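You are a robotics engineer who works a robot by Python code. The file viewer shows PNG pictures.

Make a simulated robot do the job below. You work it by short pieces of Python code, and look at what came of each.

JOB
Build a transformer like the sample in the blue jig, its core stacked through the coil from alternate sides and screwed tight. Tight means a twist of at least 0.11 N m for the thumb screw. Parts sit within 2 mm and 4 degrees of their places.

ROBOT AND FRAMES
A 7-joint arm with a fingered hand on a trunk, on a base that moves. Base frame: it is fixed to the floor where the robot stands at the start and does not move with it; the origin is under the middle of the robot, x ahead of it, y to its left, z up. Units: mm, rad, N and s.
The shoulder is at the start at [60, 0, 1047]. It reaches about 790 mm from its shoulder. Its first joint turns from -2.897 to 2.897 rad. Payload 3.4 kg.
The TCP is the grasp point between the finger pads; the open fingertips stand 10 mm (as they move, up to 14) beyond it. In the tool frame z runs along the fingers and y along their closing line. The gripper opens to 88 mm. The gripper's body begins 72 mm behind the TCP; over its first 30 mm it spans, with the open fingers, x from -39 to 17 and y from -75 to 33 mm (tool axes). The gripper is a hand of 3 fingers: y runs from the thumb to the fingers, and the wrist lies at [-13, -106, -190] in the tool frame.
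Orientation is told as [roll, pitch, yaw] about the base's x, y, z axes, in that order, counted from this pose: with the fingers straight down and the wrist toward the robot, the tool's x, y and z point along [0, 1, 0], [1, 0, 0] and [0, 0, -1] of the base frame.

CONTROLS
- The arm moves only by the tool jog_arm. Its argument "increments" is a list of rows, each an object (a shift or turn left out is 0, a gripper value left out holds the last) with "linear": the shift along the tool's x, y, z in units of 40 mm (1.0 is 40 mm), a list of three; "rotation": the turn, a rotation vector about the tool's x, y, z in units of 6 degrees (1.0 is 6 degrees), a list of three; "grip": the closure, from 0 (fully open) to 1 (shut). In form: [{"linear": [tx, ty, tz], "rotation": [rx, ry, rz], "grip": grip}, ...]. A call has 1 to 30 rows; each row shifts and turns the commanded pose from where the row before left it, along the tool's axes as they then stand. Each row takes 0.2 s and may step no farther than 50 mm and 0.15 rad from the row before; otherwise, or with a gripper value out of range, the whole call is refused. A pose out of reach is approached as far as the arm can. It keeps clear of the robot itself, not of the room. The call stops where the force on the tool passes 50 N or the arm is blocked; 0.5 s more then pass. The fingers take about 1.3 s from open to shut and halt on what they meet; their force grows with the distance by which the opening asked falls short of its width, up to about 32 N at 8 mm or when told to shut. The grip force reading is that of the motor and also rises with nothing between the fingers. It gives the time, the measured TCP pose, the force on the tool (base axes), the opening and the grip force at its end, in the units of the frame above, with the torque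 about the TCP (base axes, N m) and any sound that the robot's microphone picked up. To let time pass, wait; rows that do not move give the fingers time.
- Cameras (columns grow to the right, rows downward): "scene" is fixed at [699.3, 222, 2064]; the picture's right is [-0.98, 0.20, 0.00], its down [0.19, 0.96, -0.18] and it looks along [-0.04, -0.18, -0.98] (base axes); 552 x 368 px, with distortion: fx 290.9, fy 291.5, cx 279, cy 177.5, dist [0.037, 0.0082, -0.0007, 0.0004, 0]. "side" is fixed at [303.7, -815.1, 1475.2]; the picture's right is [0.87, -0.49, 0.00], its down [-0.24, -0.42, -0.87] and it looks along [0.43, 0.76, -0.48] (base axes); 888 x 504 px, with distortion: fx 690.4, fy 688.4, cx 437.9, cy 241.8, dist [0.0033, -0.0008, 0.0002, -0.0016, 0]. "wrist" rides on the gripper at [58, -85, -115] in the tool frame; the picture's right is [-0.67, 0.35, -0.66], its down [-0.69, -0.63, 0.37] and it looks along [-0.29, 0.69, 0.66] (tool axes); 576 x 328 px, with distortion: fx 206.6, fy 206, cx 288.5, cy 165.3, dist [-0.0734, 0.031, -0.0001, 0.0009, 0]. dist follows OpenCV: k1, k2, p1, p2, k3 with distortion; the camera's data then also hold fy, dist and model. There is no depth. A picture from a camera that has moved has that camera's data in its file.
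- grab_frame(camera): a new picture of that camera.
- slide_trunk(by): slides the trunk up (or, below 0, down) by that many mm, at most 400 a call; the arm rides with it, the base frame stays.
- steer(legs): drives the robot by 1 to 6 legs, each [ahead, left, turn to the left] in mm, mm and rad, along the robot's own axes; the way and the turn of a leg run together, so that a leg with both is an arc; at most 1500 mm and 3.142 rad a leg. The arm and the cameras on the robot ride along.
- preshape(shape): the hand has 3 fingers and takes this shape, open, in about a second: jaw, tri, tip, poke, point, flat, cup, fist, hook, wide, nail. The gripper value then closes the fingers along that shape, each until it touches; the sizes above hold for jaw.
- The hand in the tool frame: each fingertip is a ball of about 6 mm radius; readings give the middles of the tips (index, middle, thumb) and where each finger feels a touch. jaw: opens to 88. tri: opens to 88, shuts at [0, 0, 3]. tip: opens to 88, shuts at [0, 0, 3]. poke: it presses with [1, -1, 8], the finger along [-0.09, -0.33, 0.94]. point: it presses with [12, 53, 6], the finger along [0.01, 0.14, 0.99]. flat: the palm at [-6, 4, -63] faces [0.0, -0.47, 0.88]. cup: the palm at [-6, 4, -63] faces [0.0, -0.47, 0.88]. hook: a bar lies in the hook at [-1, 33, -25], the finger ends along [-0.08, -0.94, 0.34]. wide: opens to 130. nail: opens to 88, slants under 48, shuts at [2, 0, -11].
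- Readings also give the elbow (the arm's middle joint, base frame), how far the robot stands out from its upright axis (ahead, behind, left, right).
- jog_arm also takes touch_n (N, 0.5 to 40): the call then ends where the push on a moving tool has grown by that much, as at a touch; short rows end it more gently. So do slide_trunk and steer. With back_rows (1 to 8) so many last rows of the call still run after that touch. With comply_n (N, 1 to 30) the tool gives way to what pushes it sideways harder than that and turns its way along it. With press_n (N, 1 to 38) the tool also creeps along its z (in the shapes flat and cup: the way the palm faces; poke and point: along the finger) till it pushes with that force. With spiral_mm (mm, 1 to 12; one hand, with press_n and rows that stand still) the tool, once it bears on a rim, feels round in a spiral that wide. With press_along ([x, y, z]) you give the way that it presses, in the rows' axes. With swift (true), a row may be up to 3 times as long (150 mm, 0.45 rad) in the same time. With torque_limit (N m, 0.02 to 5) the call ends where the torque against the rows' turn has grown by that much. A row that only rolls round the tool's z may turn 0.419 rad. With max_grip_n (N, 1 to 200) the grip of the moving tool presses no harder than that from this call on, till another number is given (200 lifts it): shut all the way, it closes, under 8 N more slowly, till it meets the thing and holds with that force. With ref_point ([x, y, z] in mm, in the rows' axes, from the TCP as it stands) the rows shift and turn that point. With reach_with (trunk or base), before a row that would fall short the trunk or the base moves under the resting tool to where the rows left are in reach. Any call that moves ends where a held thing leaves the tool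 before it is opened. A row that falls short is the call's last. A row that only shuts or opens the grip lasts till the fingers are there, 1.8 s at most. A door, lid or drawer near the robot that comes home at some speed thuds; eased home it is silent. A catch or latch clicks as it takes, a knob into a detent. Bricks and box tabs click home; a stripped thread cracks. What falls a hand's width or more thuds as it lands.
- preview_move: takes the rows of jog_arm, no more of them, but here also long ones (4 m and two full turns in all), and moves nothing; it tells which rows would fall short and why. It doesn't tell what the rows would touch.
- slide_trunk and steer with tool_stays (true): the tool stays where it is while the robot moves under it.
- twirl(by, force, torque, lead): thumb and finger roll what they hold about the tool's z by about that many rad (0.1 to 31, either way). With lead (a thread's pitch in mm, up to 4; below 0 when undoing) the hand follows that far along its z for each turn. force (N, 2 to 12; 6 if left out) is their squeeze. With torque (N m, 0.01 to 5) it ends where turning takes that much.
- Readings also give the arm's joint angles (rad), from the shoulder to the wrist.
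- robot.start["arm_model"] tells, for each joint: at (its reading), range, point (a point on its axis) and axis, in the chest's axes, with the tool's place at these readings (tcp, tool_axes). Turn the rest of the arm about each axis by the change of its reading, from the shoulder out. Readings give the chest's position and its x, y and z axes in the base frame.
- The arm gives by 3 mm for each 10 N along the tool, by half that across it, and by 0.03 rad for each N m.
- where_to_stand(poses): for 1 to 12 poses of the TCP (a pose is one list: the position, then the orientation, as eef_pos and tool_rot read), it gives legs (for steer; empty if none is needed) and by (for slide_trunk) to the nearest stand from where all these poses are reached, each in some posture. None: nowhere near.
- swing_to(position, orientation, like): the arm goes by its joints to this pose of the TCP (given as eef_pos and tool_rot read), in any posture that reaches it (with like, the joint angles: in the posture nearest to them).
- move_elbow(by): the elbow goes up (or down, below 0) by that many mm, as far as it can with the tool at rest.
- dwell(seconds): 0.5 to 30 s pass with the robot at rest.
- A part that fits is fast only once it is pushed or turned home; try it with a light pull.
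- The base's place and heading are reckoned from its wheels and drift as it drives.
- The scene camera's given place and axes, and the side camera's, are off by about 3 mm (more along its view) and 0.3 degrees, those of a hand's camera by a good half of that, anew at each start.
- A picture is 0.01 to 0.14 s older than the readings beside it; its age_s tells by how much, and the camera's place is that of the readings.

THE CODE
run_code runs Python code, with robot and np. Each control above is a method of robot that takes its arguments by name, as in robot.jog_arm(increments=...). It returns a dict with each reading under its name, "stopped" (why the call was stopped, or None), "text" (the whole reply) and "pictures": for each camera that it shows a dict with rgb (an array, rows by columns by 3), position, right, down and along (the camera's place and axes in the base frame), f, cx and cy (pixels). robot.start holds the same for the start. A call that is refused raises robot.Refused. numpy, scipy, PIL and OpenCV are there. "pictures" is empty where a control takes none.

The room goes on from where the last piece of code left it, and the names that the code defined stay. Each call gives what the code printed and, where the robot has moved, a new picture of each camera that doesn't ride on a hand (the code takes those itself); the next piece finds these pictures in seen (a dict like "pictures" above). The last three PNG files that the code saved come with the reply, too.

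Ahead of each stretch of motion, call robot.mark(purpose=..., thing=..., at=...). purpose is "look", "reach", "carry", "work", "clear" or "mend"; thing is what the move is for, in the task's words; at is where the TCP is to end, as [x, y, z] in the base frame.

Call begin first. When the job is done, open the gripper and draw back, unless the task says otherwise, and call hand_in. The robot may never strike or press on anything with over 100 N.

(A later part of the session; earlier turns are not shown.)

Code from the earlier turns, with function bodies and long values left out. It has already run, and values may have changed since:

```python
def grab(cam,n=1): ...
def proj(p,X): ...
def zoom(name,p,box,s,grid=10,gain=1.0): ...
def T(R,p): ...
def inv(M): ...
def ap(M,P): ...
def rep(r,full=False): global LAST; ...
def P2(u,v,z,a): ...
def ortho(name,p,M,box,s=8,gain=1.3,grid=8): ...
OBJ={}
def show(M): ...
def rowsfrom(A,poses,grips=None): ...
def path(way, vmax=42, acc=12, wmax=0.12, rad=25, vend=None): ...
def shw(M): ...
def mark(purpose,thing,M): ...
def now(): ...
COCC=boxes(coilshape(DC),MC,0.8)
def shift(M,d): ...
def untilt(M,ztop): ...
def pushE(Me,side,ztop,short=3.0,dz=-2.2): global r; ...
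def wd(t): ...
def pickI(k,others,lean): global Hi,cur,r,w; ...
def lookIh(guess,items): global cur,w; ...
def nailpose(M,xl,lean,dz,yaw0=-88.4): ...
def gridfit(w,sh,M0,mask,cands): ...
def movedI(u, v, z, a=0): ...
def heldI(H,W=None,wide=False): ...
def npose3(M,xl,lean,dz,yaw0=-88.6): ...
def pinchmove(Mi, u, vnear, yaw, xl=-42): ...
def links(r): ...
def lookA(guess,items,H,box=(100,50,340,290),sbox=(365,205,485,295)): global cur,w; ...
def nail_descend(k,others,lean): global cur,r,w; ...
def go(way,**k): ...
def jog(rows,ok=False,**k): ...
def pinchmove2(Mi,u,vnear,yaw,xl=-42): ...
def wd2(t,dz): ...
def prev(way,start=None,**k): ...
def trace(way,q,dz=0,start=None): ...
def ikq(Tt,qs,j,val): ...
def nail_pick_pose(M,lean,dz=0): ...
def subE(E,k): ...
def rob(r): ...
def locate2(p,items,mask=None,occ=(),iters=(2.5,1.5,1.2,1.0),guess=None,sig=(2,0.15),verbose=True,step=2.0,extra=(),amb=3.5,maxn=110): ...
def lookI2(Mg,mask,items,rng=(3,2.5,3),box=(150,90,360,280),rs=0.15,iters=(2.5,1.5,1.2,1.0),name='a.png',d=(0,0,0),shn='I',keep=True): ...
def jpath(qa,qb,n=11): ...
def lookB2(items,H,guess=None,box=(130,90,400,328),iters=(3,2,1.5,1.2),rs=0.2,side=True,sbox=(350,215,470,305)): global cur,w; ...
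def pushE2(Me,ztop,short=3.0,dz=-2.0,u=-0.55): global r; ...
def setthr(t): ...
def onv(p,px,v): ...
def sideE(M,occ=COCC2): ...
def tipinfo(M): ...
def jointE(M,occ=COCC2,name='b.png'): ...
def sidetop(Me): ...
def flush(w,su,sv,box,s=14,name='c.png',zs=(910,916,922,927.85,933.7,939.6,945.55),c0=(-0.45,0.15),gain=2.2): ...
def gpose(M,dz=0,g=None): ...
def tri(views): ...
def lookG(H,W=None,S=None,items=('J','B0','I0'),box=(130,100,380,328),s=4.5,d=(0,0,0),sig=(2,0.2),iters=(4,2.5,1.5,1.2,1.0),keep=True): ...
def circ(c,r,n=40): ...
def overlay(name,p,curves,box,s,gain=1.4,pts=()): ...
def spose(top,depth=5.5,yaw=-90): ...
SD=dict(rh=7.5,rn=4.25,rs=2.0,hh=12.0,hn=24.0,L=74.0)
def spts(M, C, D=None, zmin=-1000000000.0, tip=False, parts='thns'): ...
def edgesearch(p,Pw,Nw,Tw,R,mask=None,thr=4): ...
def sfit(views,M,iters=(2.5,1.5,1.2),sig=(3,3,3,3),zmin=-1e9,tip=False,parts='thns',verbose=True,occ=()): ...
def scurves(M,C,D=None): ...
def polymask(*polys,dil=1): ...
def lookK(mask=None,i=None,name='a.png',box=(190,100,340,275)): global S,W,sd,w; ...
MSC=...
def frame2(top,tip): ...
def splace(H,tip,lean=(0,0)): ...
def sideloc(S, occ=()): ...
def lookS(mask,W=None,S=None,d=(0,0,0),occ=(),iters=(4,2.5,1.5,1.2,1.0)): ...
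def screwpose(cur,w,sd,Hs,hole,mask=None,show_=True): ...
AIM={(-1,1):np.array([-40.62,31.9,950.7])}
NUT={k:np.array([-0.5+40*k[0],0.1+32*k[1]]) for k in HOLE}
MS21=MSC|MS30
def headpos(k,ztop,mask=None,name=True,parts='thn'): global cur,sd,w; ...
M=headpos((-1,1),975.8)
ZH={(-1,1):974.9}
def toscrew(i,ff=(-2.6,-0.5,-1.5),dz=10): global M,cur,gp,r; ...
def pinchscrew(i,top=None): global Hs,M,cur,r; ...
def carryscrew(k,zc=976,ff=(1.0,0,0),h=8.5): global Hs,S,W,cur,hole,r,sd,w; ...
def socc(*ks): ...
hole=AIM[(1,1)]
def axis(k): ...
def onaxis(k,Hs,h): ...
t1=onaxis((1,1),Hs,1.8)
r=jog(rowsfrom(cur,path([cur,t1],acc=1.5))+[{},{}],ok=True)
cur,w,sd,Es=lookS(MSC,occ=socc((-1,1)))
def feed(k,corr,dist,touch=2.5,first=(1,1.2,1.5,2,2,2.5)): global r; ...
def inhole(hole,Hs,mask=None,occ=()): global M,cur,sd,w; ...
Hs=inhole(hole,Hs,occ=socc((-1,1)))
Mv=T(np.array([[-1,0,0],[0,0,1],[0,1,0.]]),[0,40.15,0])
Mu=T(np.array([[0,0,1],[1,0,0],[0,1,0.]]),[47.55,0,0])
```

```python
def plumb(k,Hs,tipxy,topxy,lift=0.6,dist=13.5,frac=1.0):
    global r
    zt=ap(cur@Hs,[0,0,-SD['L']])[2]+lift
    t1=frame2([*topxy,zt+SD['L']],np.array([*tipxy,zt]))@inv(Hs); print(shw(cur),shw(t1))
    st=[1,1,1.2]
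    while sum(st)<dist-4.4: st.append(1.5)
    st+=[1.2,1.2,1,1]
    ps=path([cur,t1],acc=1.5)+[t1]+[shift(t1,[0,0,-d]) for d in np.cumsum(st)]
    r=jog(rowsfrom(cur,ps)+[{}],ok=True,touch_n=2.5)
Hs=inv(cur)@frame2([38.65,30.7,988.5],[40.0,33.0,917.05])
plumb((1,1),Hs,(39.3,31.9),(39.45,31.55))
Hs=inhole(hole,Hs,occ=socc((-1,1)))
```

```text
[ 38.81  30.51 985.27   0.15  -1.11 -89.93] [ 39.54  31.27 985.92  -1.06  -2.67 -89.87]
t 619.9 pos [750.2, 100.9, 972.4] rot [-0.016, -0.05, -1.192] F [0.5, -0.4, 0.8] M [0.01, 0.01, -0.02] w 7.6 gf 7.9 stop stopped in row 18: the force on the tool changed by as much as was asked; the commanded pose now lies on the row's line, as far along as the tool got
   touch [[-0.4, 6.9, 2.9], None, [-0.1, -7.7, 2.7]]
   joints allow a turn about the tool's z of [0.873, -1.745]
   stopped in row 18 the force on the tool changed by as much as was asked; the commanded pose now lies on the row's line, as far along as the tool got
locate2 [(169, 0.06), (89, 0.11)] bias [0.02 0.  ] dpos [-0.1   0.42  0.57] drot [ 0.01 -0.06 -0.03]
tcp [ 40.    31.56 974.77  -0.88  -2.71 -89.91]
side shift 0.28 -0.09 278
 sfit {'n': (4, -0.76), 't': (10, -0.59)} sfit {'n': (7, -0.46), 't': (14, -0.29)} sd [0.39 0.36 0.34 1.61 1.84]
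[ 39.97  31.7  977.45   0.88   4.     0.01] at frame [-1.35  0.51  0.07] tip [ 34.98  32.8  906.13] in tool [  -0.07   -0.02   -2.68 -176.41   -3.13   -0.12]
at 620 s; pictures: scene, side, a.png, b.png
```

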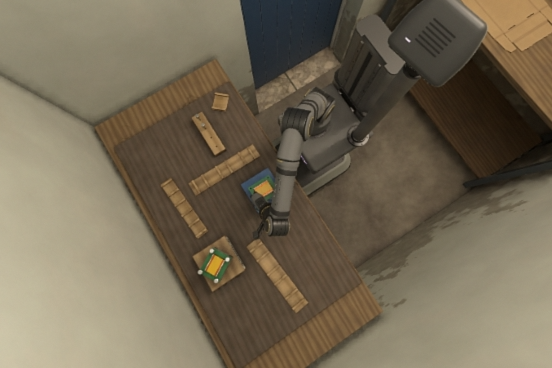

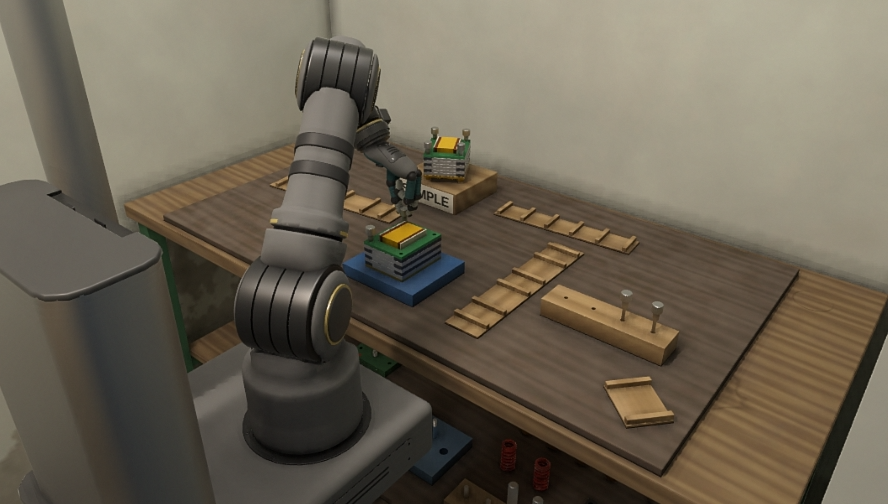

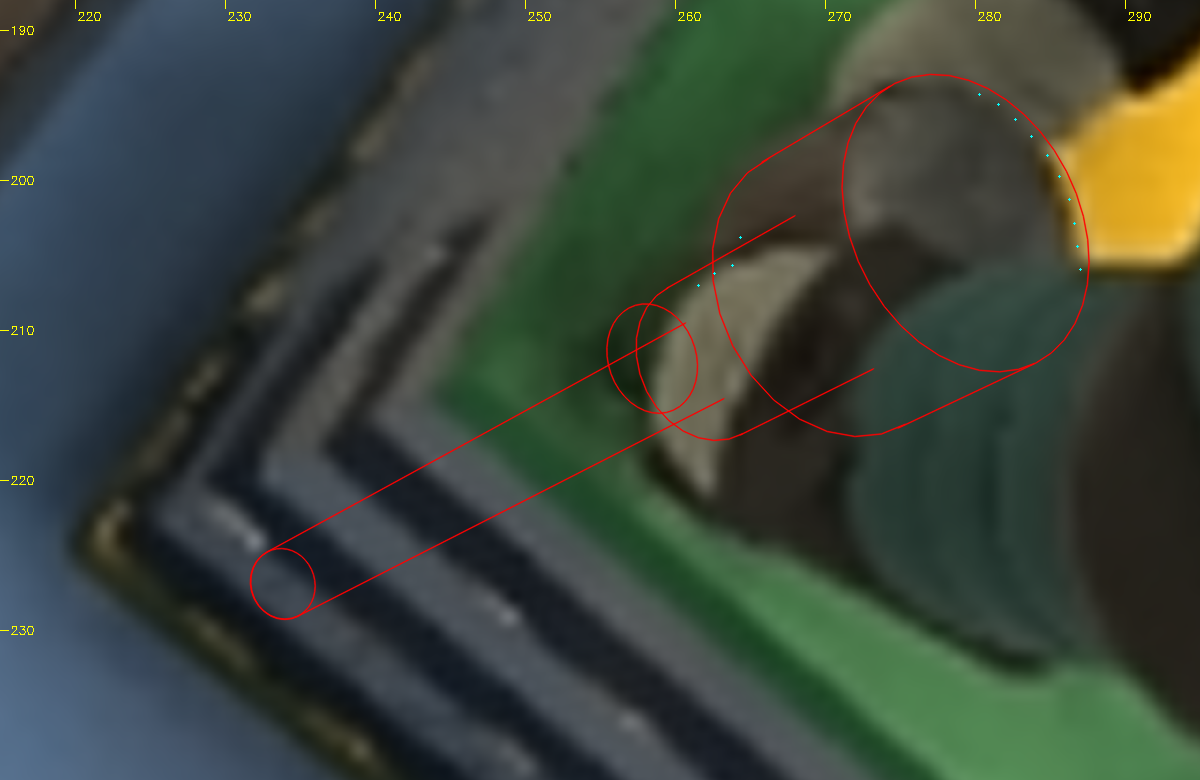

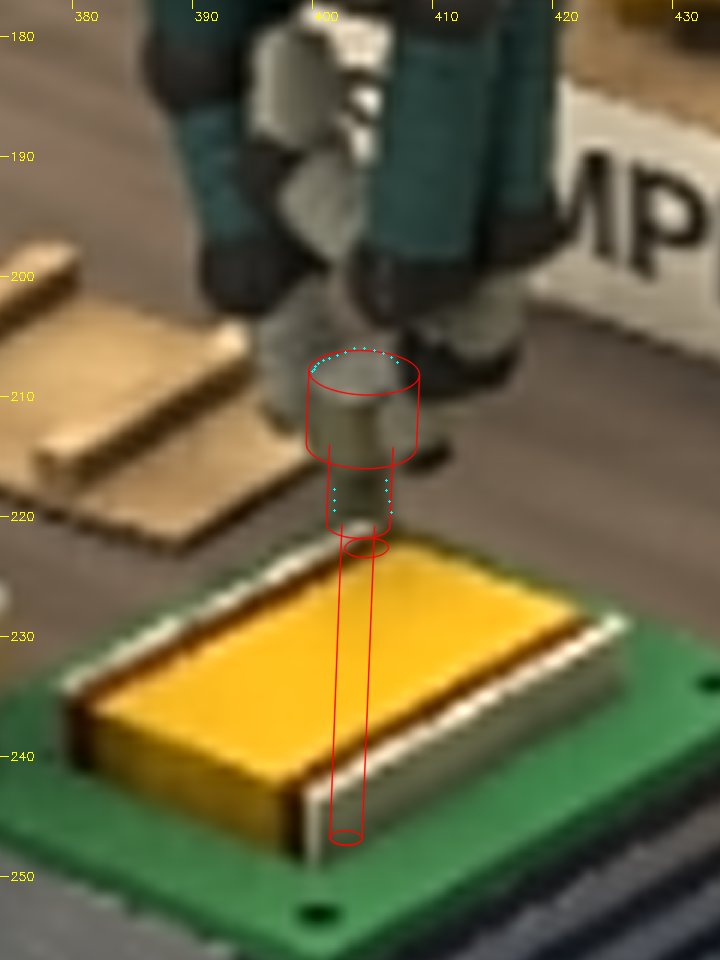

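```python
def upright(k,xy,ztop=977.0,depth=5.2):
    global r
    tw=spose([*xy,ztop],depth); mark('work','thumb screw',shift(tw,[0,0,-2]))
    ps=[cur,cur]+path([cur,tw],acc=2.5)
    r=jog(rowsfrom(cur,ps,[1-21/88]*len(ps))+[{}],ok=True); print(r['fingertips'])
def headpos(k,ztop,mask=None,parts='thn',occ=None):
    global cur,w,sd
    mask=MS21 if mask is None else mask
    cur,w,sd,Es=lookS(mask,occ=socc(*[j for j in ZH]) if occ is None else occ)
    M,E2=sfit([(w,mask,1),(sd,None,0.8)],P2(*NUT[k],ztop,0),parts=parts,iters=(2.5,1.5,1.2),sig=(1,1,2,0.5),zmin=952,occ=COCC); print('head',show(M),'in tool',ap(inv(cur),M[:3,3]))
    a=proj(sd,M[:3,3])[0]; gh=[circ([*NUT[k],950.7],3)]
    overlay('a.png',w,scurves(M,w['position'])+gh,(235,175,315,245),13,pts=E2[0]['m']); overlay('b.png',sd,scurves(M,sd['position'])+gh,(int(a[0])-25,int(a[1])-22,int(a[0])+25,int(a[1])+28),18,pts=E2[1]['m'])
    return M
upright((1,1),(39.75,32.0)); ZH[(1,1)]=977.2
M=headpos((1,1),977.2)
```

```text
t 622.5 pos [748.8, 102.1, 972.1] rot [-0.002, -0.004, -1.19] F [0.3, -0.5, -0.2] M [-0.02, -0.01, 0.0] w 20.5 gf 0.1 stop None
   joints allow a turn about the tool's z of [1.222, -1.745]
[[-0.3, 16.2, 2.6], [-6.9, -2.5, -38.9], [-0.3, -17.4, 2.8]]
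locate2 [(167, 0.06), (52, 0.12)] bias [0.02 0.  ] dpos [-0.11 -0.8   0.04] drot [-0.01 -0.02  0.05]
tcp [ 39.3   32.32 973.67  -0.1   -0.06 -89.89]
side shift 0.29 -0.14 266
 sfit {'h': (3, 0.59), 't': (9, 0.28)} sfit {'h': (12, -0.31), 'n': (9, -0.21), 't': (18, -0.18)} sd [0.19 0.24 0.23 0.48 0.48]
head [ 40.    32.64 977.61   0.01  -0.01   0.  ] in tool [ 0.69 -0.32 -3.95]
at 623 s; pictures: scene, side, a.png, b.png
```

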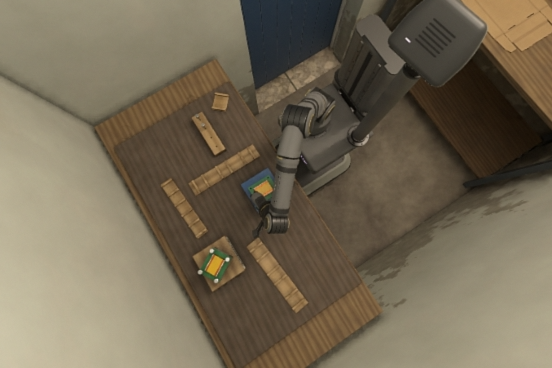

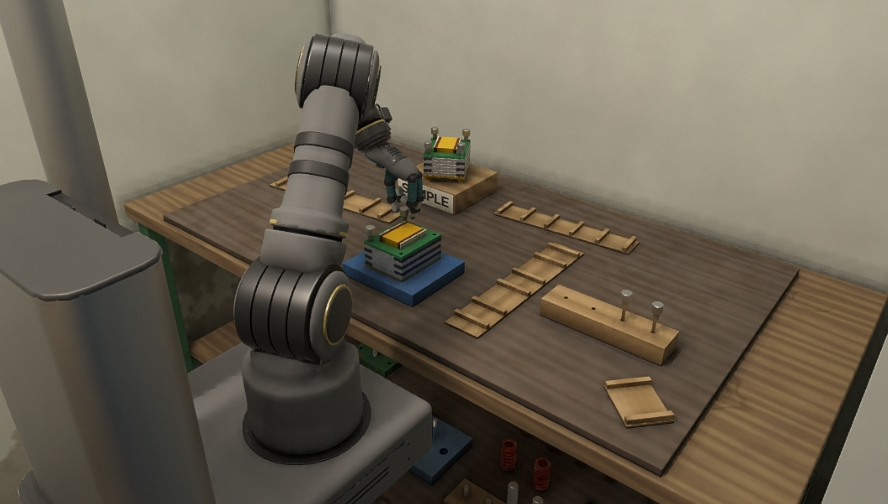

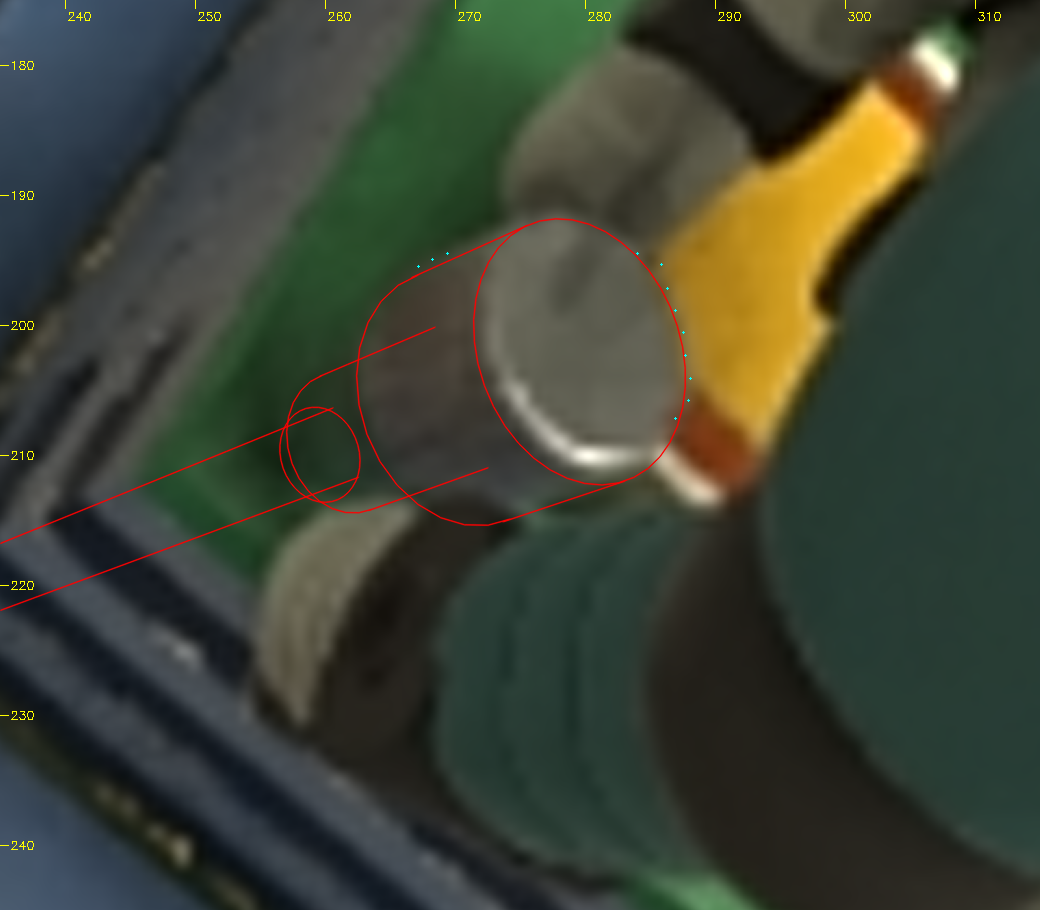

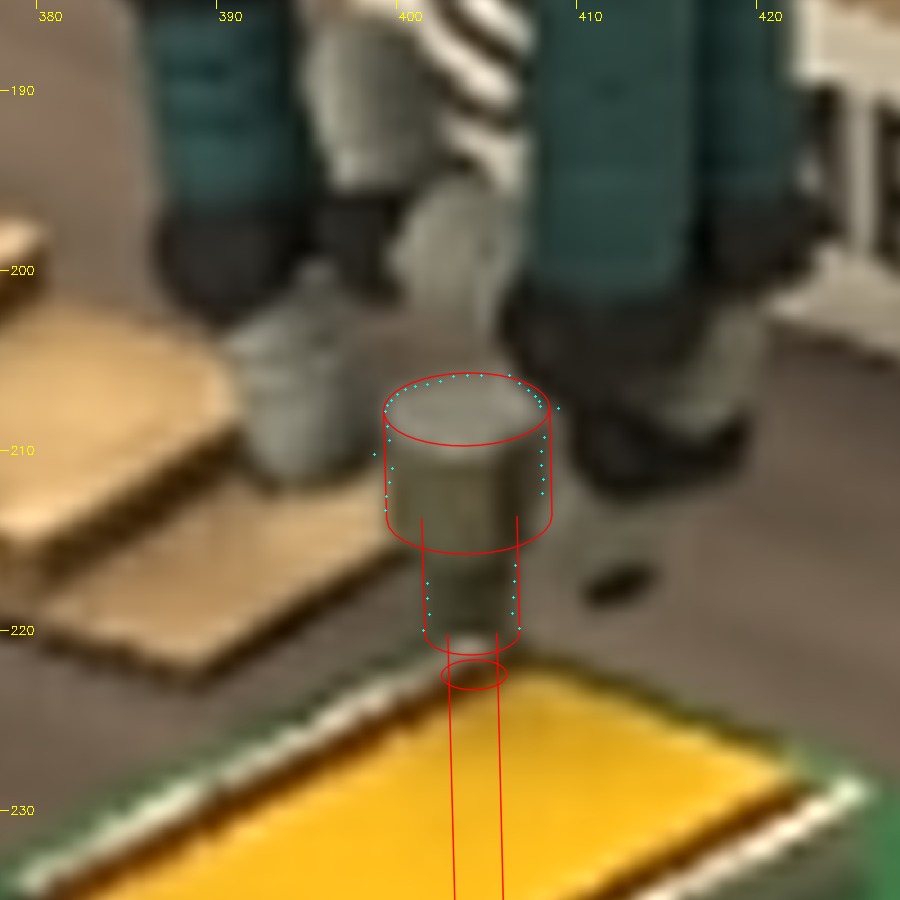

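```python
r=robot.twirl(by=12.5,force=6,torque=0.05,lead=0.8); rep(r); print(r['fingertips'])
M=headpos((1,1),975.3); ZH[(1,1)]=M[2,3]
```

```text
t 658.9 pos [749.2, 101.2, 971.8] rot [0.0, -0.004, -1.19] F [0.2, -0.4, -0.6] M [0.01, 0.01, 0.03] w 16.3 gf 0.1 stop None
   mean force [0.21, -0.77, 0.1]
   fingers rolled 12.619
   strokes 17
[[5.9, 14.7, 4.2], [-7.1, -2.4, -41.0], [-5.5, -13.9, 2.9]]
locate2 [(169, 0.06), (51, 0.14)] bias [0.02 0.  ] dpos [-0.26  2.29 -0.66] drot [ 0.07 -0.05 -0.07]
tcp [ 39.48  32.08 972.58  -0.07  -0.06 -89.87]
side shift 0.26 -0.13 266
 sfit {'h': (4, 0.17), 'n': (3, 0.07), 't': (9, 0.12)} sfit {'h': (12, -0.09), 'n': (9, -0.53), 't': (19, -0.22)} sd [0.15 0.21 0.21 0.48 0.48]
head [ 40.35  32.76 975.61  -0.04  -0.07   0.  ] in tool [ 0.87 -0.68 -3.03]
at 659 s; pictures: scene, side, a.png, b.png
```

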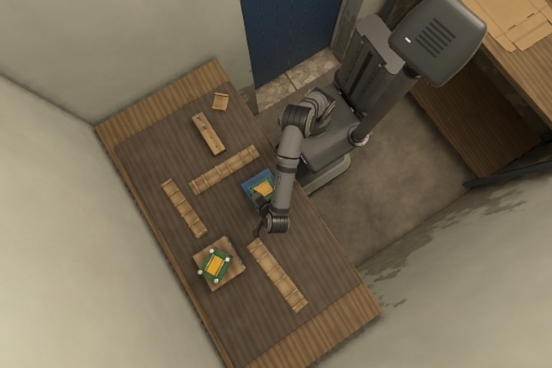

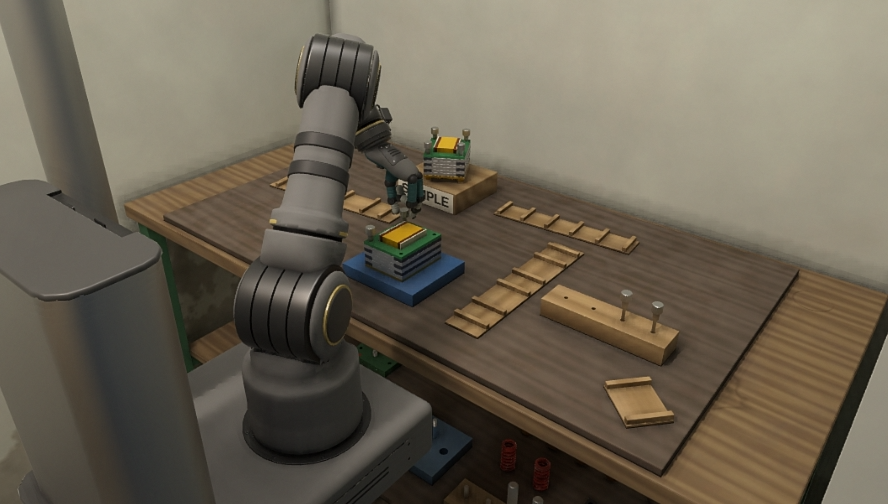

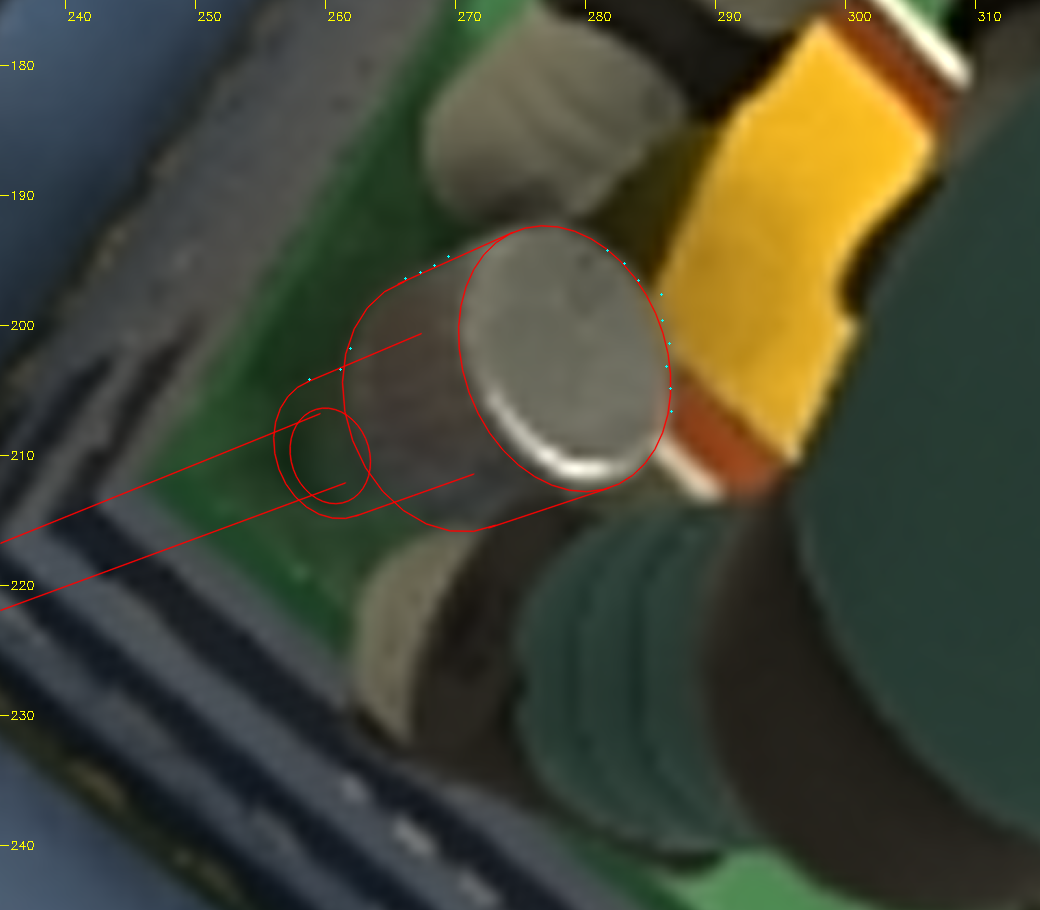

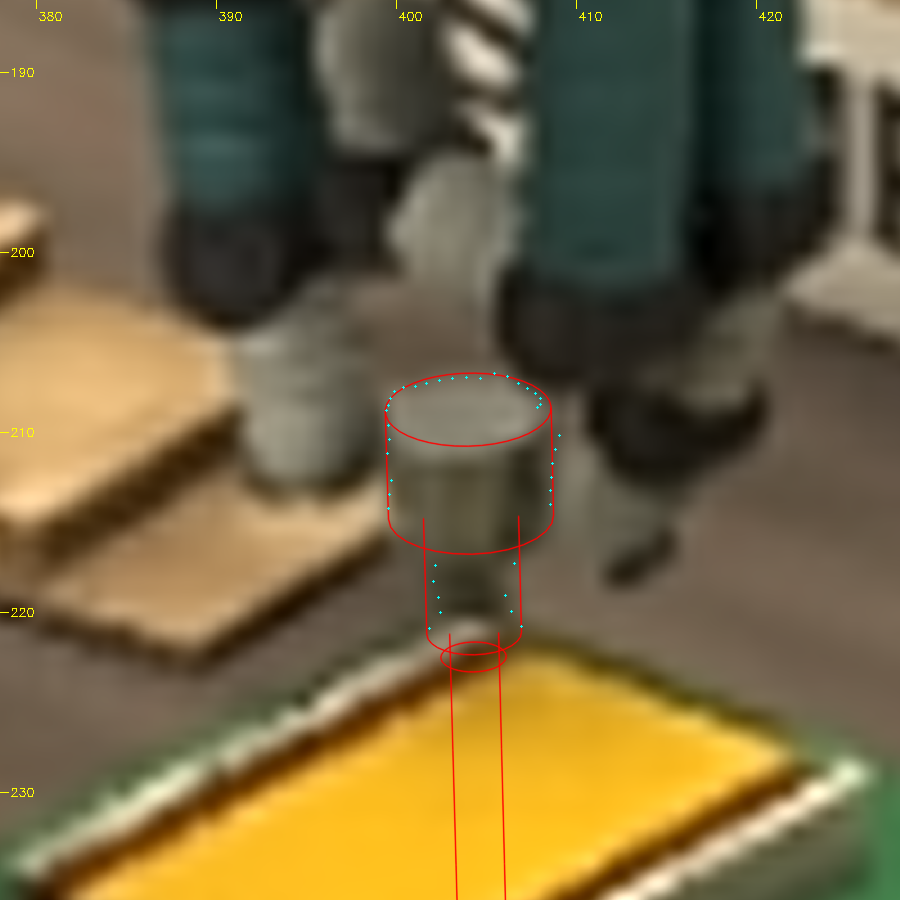

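```python
toscrew(2,ff=(-0.6,0,0))
```

```text
t 663.0 pos [915.0, -246.1, 963.3] rot [0.0, -0.001, -1.191] F [-0.4, -0.6, 0.1] M [0.01, 0.02, 0.02] w 22.3 gf 0.1 stop None
   joints allow a turn about the tool's z of [1.571, -0.873]
[0.325, 0.339, 0.075, 1.792, -0.801, 0.995, 1.759] [[-0.1, 18.4, 4.1], [-7.5, -2.9, -40.0], [0.1, -19.0, 3.1]]
locate n 136 mad 0.038 bias [0.01 0.  ] dpos [ 0.69 -0.22  0.78] drot [-0.   -0.   -0.08]
tcp [  65.27 -352.15  966.72   -0.13    0.11  -89.98]
 sfit {'h': (7, -0.02), 'n': (5, -0.0), 's': (18, 0.08), 't': (11, 0.0)} sfit {'h': (6, 0.43), 'n': (8, 0.08), 's': (19, -0.05), 't': (19, 0.09)} sd [0.15 0.19 0.2  0.46 0.36]
[  64.75 -352.25  958.72   -0.27    0.22   -0.  ] in tool [-0.5   0.11  8.  ]
at 663 s; pictures: scene, side, a.png, b.png
```

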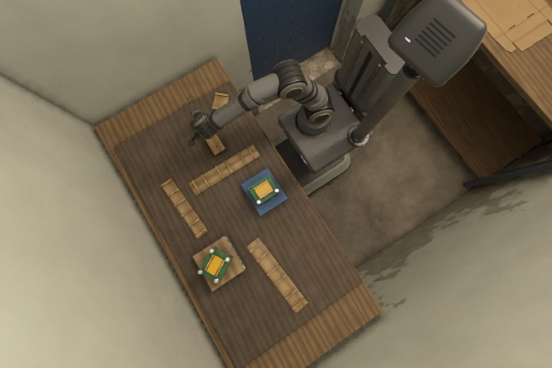

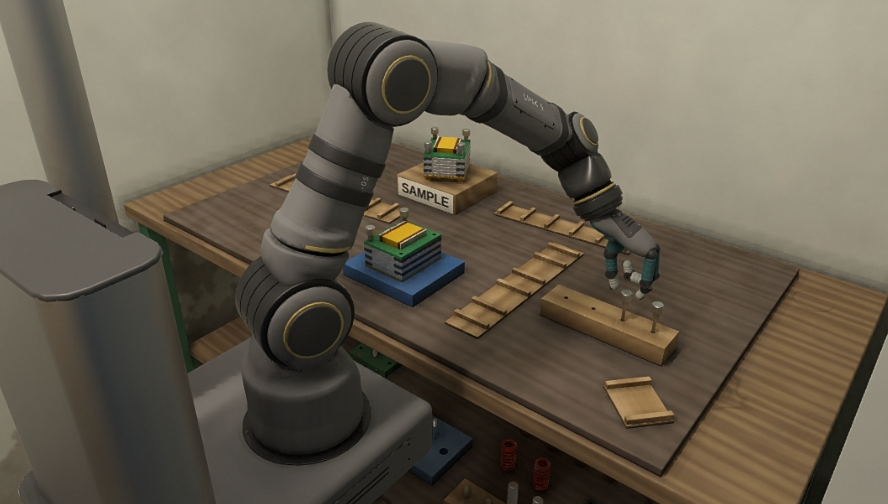

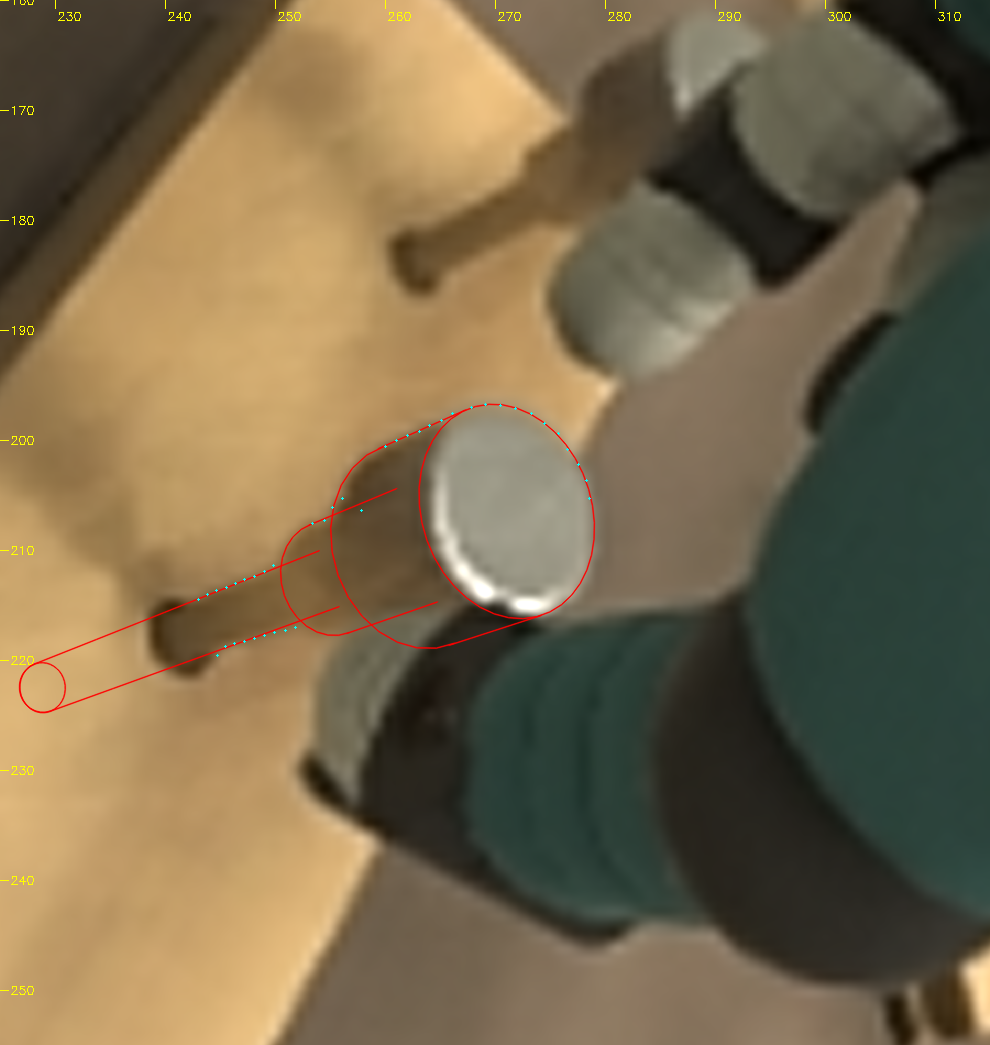

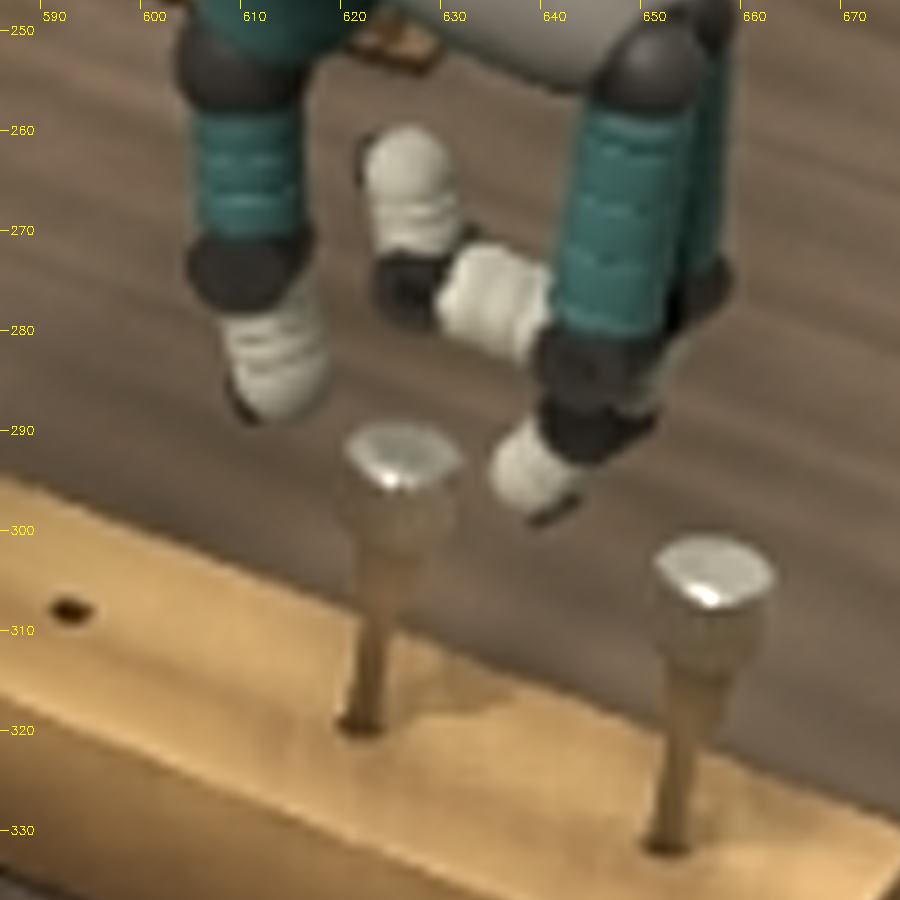

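```python
AIM[(-1,-1)]=np.array([-40.7,-32.05,950.7]); AIM[(1,-1)]=np.array([39.25,-32.3,950.7])
if pinchscrew(2,[64.7,-352.35,958.8]):
    t=r['touch']
    if t[0] is not None and t[2] is not None and abs(t[0][0]-t[2][0])<2 and r['finger_force']>6: carryscrew((-1,-1),zc=970,ff=(1.0,-0.8,0))
```

```text
t 664.3 pos [914.5, -247.3, 953.5] rot [0.0, -0.001, -1.189] F [-0.2, -0.4, 1.1] M [-0.01, 0.0, 0.01] w 22.3 gf 0.1 stop None
   joints allow a turn about the tool's z of [1.745, -0.873]
locate n 127 mad 0.045 bias [0.02 0.  ] dpos [ 0.7  -0.72 -0.52] drot [ 0.01 -0.02 -0.03]
tcp [  64.35 -351.84  955.92   -0.11    0.09  -89.95]
 sfit {'h': (3, -0.08), 'n': (4, 0.01), 's': (18, 0.05), 't': (5, -0.18)} sfit {'h': (7, -0.06), 'n': (8, -0.19), 's': (19, -0.05), 't': (19, 0.14)} sd [0.21 0.24 0.23 0.48 0.4 ]
[  64.71 -352.34  958.68   -0.22    0.29   -0.  ] in tool [ 0.35  0.49 -2.77]
t 665.9 pos [914.5, -247.3, 953.5] rot [0.0, -0.001, -1.189] F [0.4, 0.1, 0.1] M [0.01, 0.02, 0.0] w 9.3 gf 3.7 stop None
   mean force [0.04, -0.08, 0.12]
   touch [[0.4, 7.0, 3.6], None, [-0.7, -7.3, 1.9]]
   joints allow a turn about the tool's z of [1.745, -0.873]
[[1.0, 9.7, 4.1], [-7.6, -2.1, -46.0], [0.1, -11.4, 1.7]]
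at 666 s; pictures: scene, side, a.png
```

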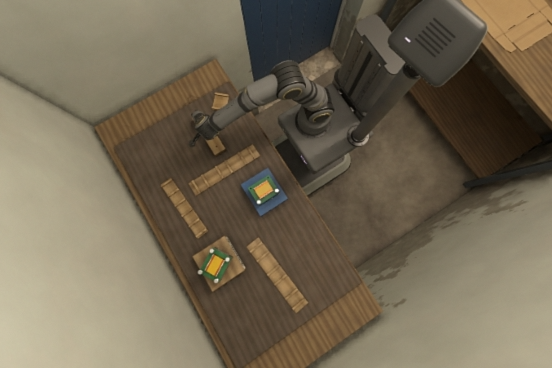

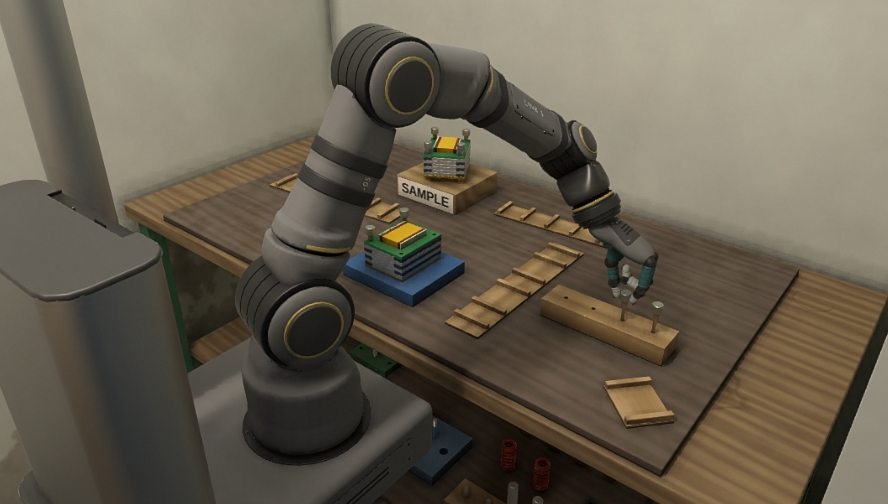

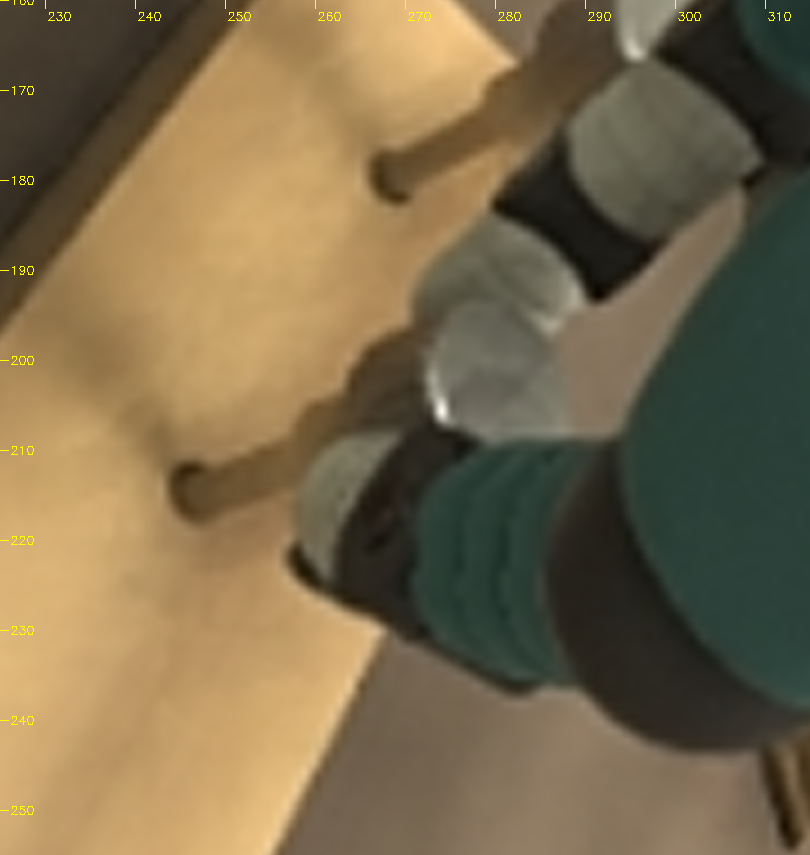

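```python
r=jog([{}],ok=True)
if r['finger_force']>6: carryscrew((-1,-1),zc=970,ff=(1.0,-0.8,0))
```

```text
t 666.2 pos [914.5, -247.3, 953.5] rot [0.0, -0.001, -1.189] F [-0.6, -1.0, 0.3] M [0.0, 0.01, 0.04] w 7.2 gf 3.3 stop None
   mean force [0.37, 0.12, 0.49]
   touch [[0.3, 6.8, 4.4], None, [-0.6, -8.3, 2.6]]
   joints allow a turn about the tool's z of [1.745, -0.873]
at 666 s; pictures: scene, side
```

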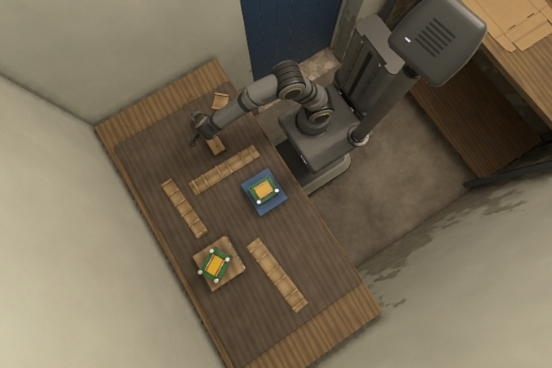

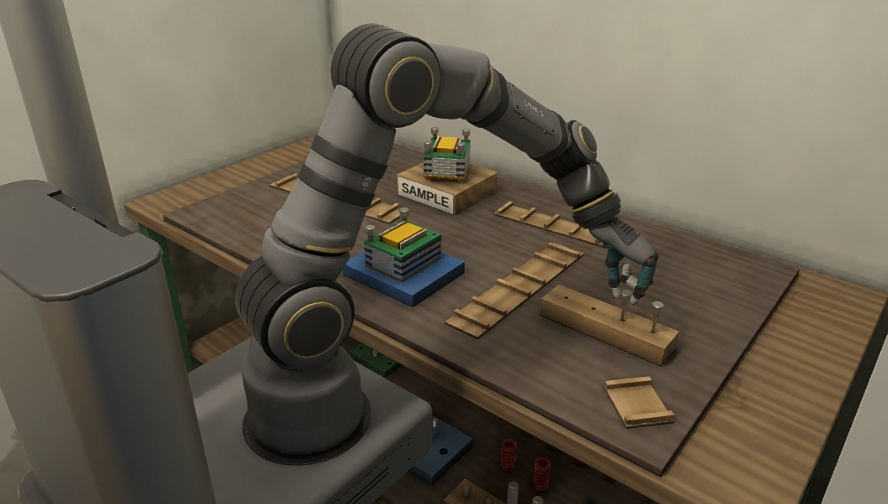

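```python
r=jog([{'grip':1},{}],ok=True,max_grip_n=9); print(r['fingertips'])
W=grab('wrist',4); zoom('a.png',W,(225,160,315,255),9,gain=1.4); S=grab('side',4); zoom('b.png',S,(590,250,680,340),10,gain=1.4)
```

```text
t 666.8 pos [914.5, -247.3, 953.5] rot [0.0, -0.001, -1.189] F [0.9, 0.1, -0.2] M [-0.04, -0.03, -0.03] w 7.3 gf 3.9 stop None
   mean force [0.21, -0.23, 0.37]
   touch [[-0.3, 7.5, 4.3], None, [-0.4, -8.0, 2.9]]
   joints allow a turn about the tool's z of [1.745, -0.873]
[[1.2, 10.0, 3.8], [-8.0, -2.0, -46.0], [-0.1, -12.0, 2.8]]
at 667 s; pictures: scene, side, a.png, b.png
```

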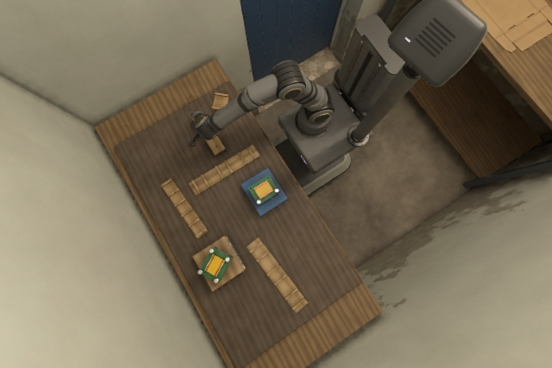

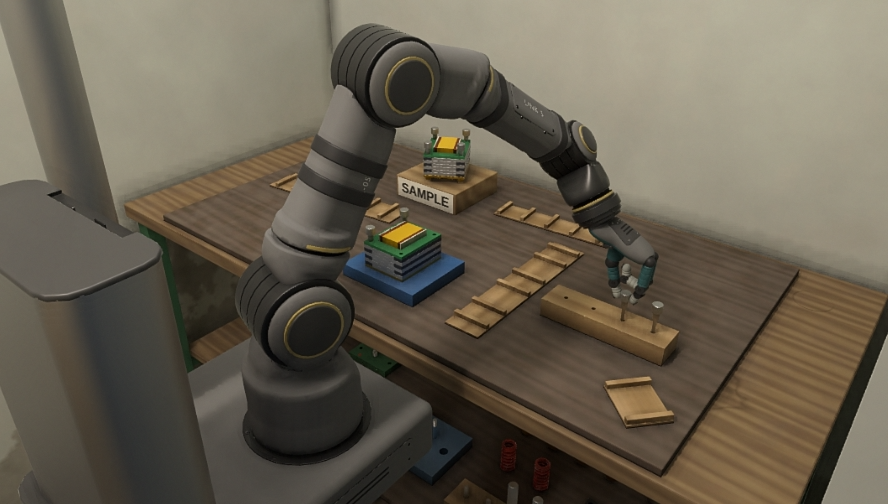

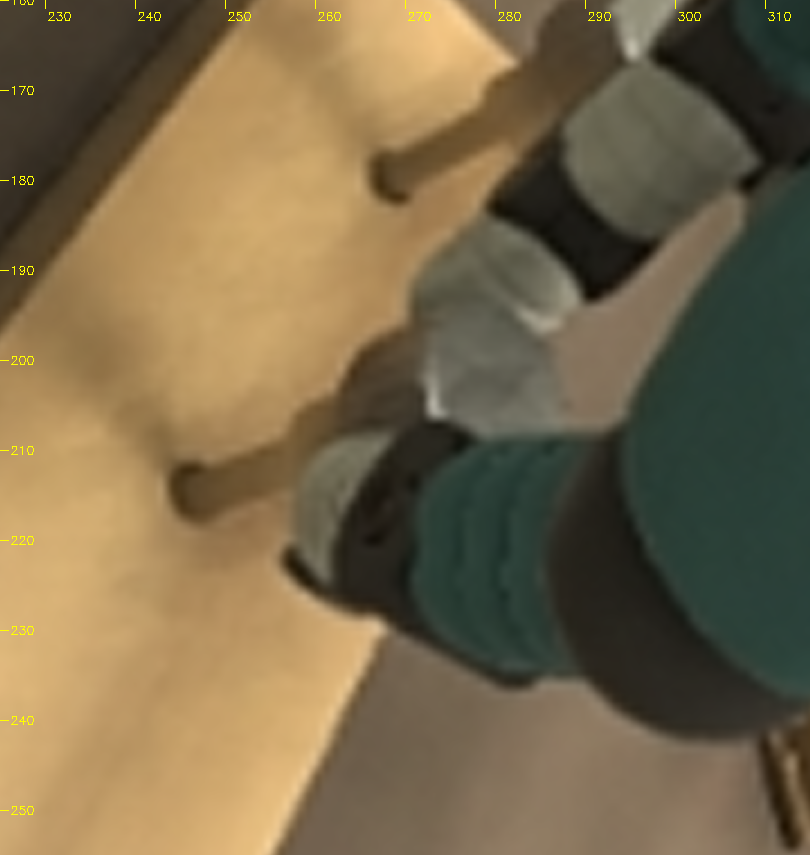

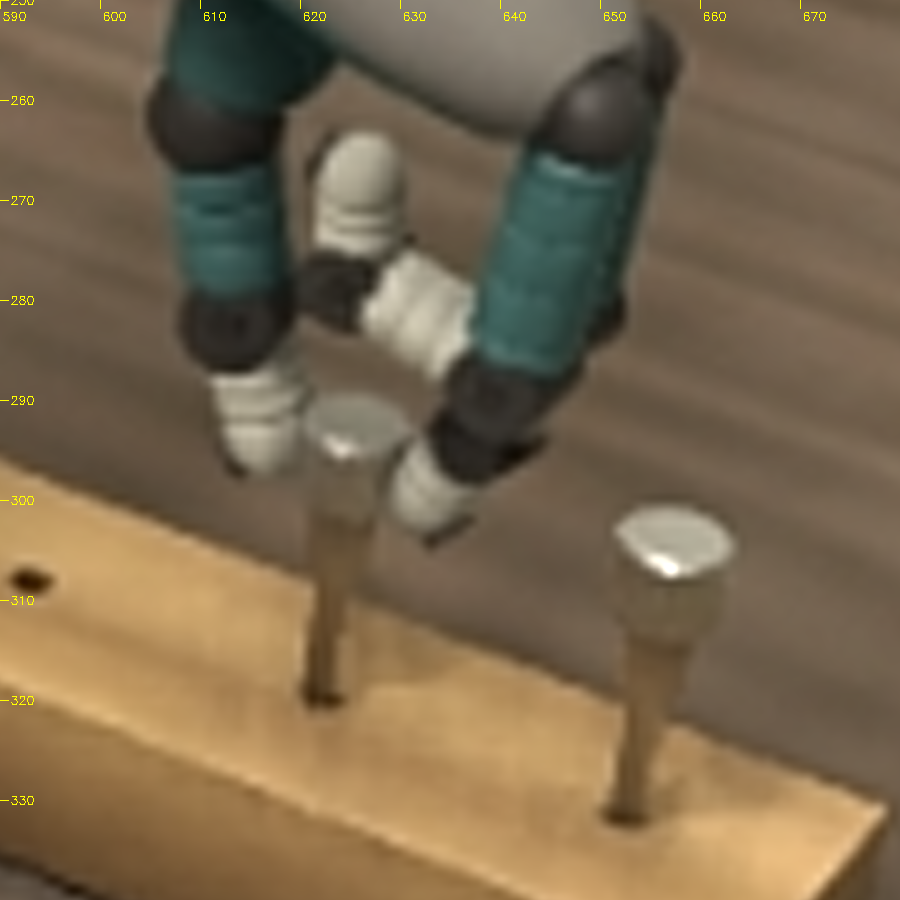

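```python
cur=now(); carryscrew((-1,-1),zc=970,ff=(1.0,-0.8,0))
```

```text
[[64.0, -351.0, 890.0], [64.0, -351.0, 898.0], [64.0, -351.0, 909.0], [64.0, -350.0, 925.0], [61.0, -341.0, 941.0], [56.0, -324.0, 958.0], [47.0, -299.0, 963.0], [37.0, -268.0, 964.0], [27.0, -237.0, 965.0], [17.0, -206.0, 967.0], [7.0, -175.0, 968.0], [-3.0, -145.0, 969.0], [-12.0, -117.0, 970.0], [-20.0, -92.0, 971.0], [-27.0, -72.0, 972.0], [-33.0, -55.0, 971.0], [-37.0, -41.0, 970.0], [-39.0, -35.0, 967.0], [-40.0, -33.0, 962.0], [-40.0, -33.0, 959.0]]
t 671.2 pos [698.1, 11.3, 1024.0] rot [0.0, -0.013, -1.187] F [-0.4, 0.5, -0.3] M [0.0, 0.0, 0.0] w 9.0 gf 4.1 stop None
   touch [[0.0, 5.5, 4.2], None, [0.0, -8.1, 3.3]]
   joints allow a turn about the tool's z of [0.873, -5.585]
[-0.195, 0.106, 0.494, 1.908, -0.543, 1.6, 2.379] [[1.2, 10.0, 3.8], [-7.9, -1.8, -47.1], [0.6, -12.4, 2.0]]
[ -39.42  -33.08 1025.51    0.11   -0.68  -89.85]
at 671 s; pictures: scene, side, a.png, b.png
```

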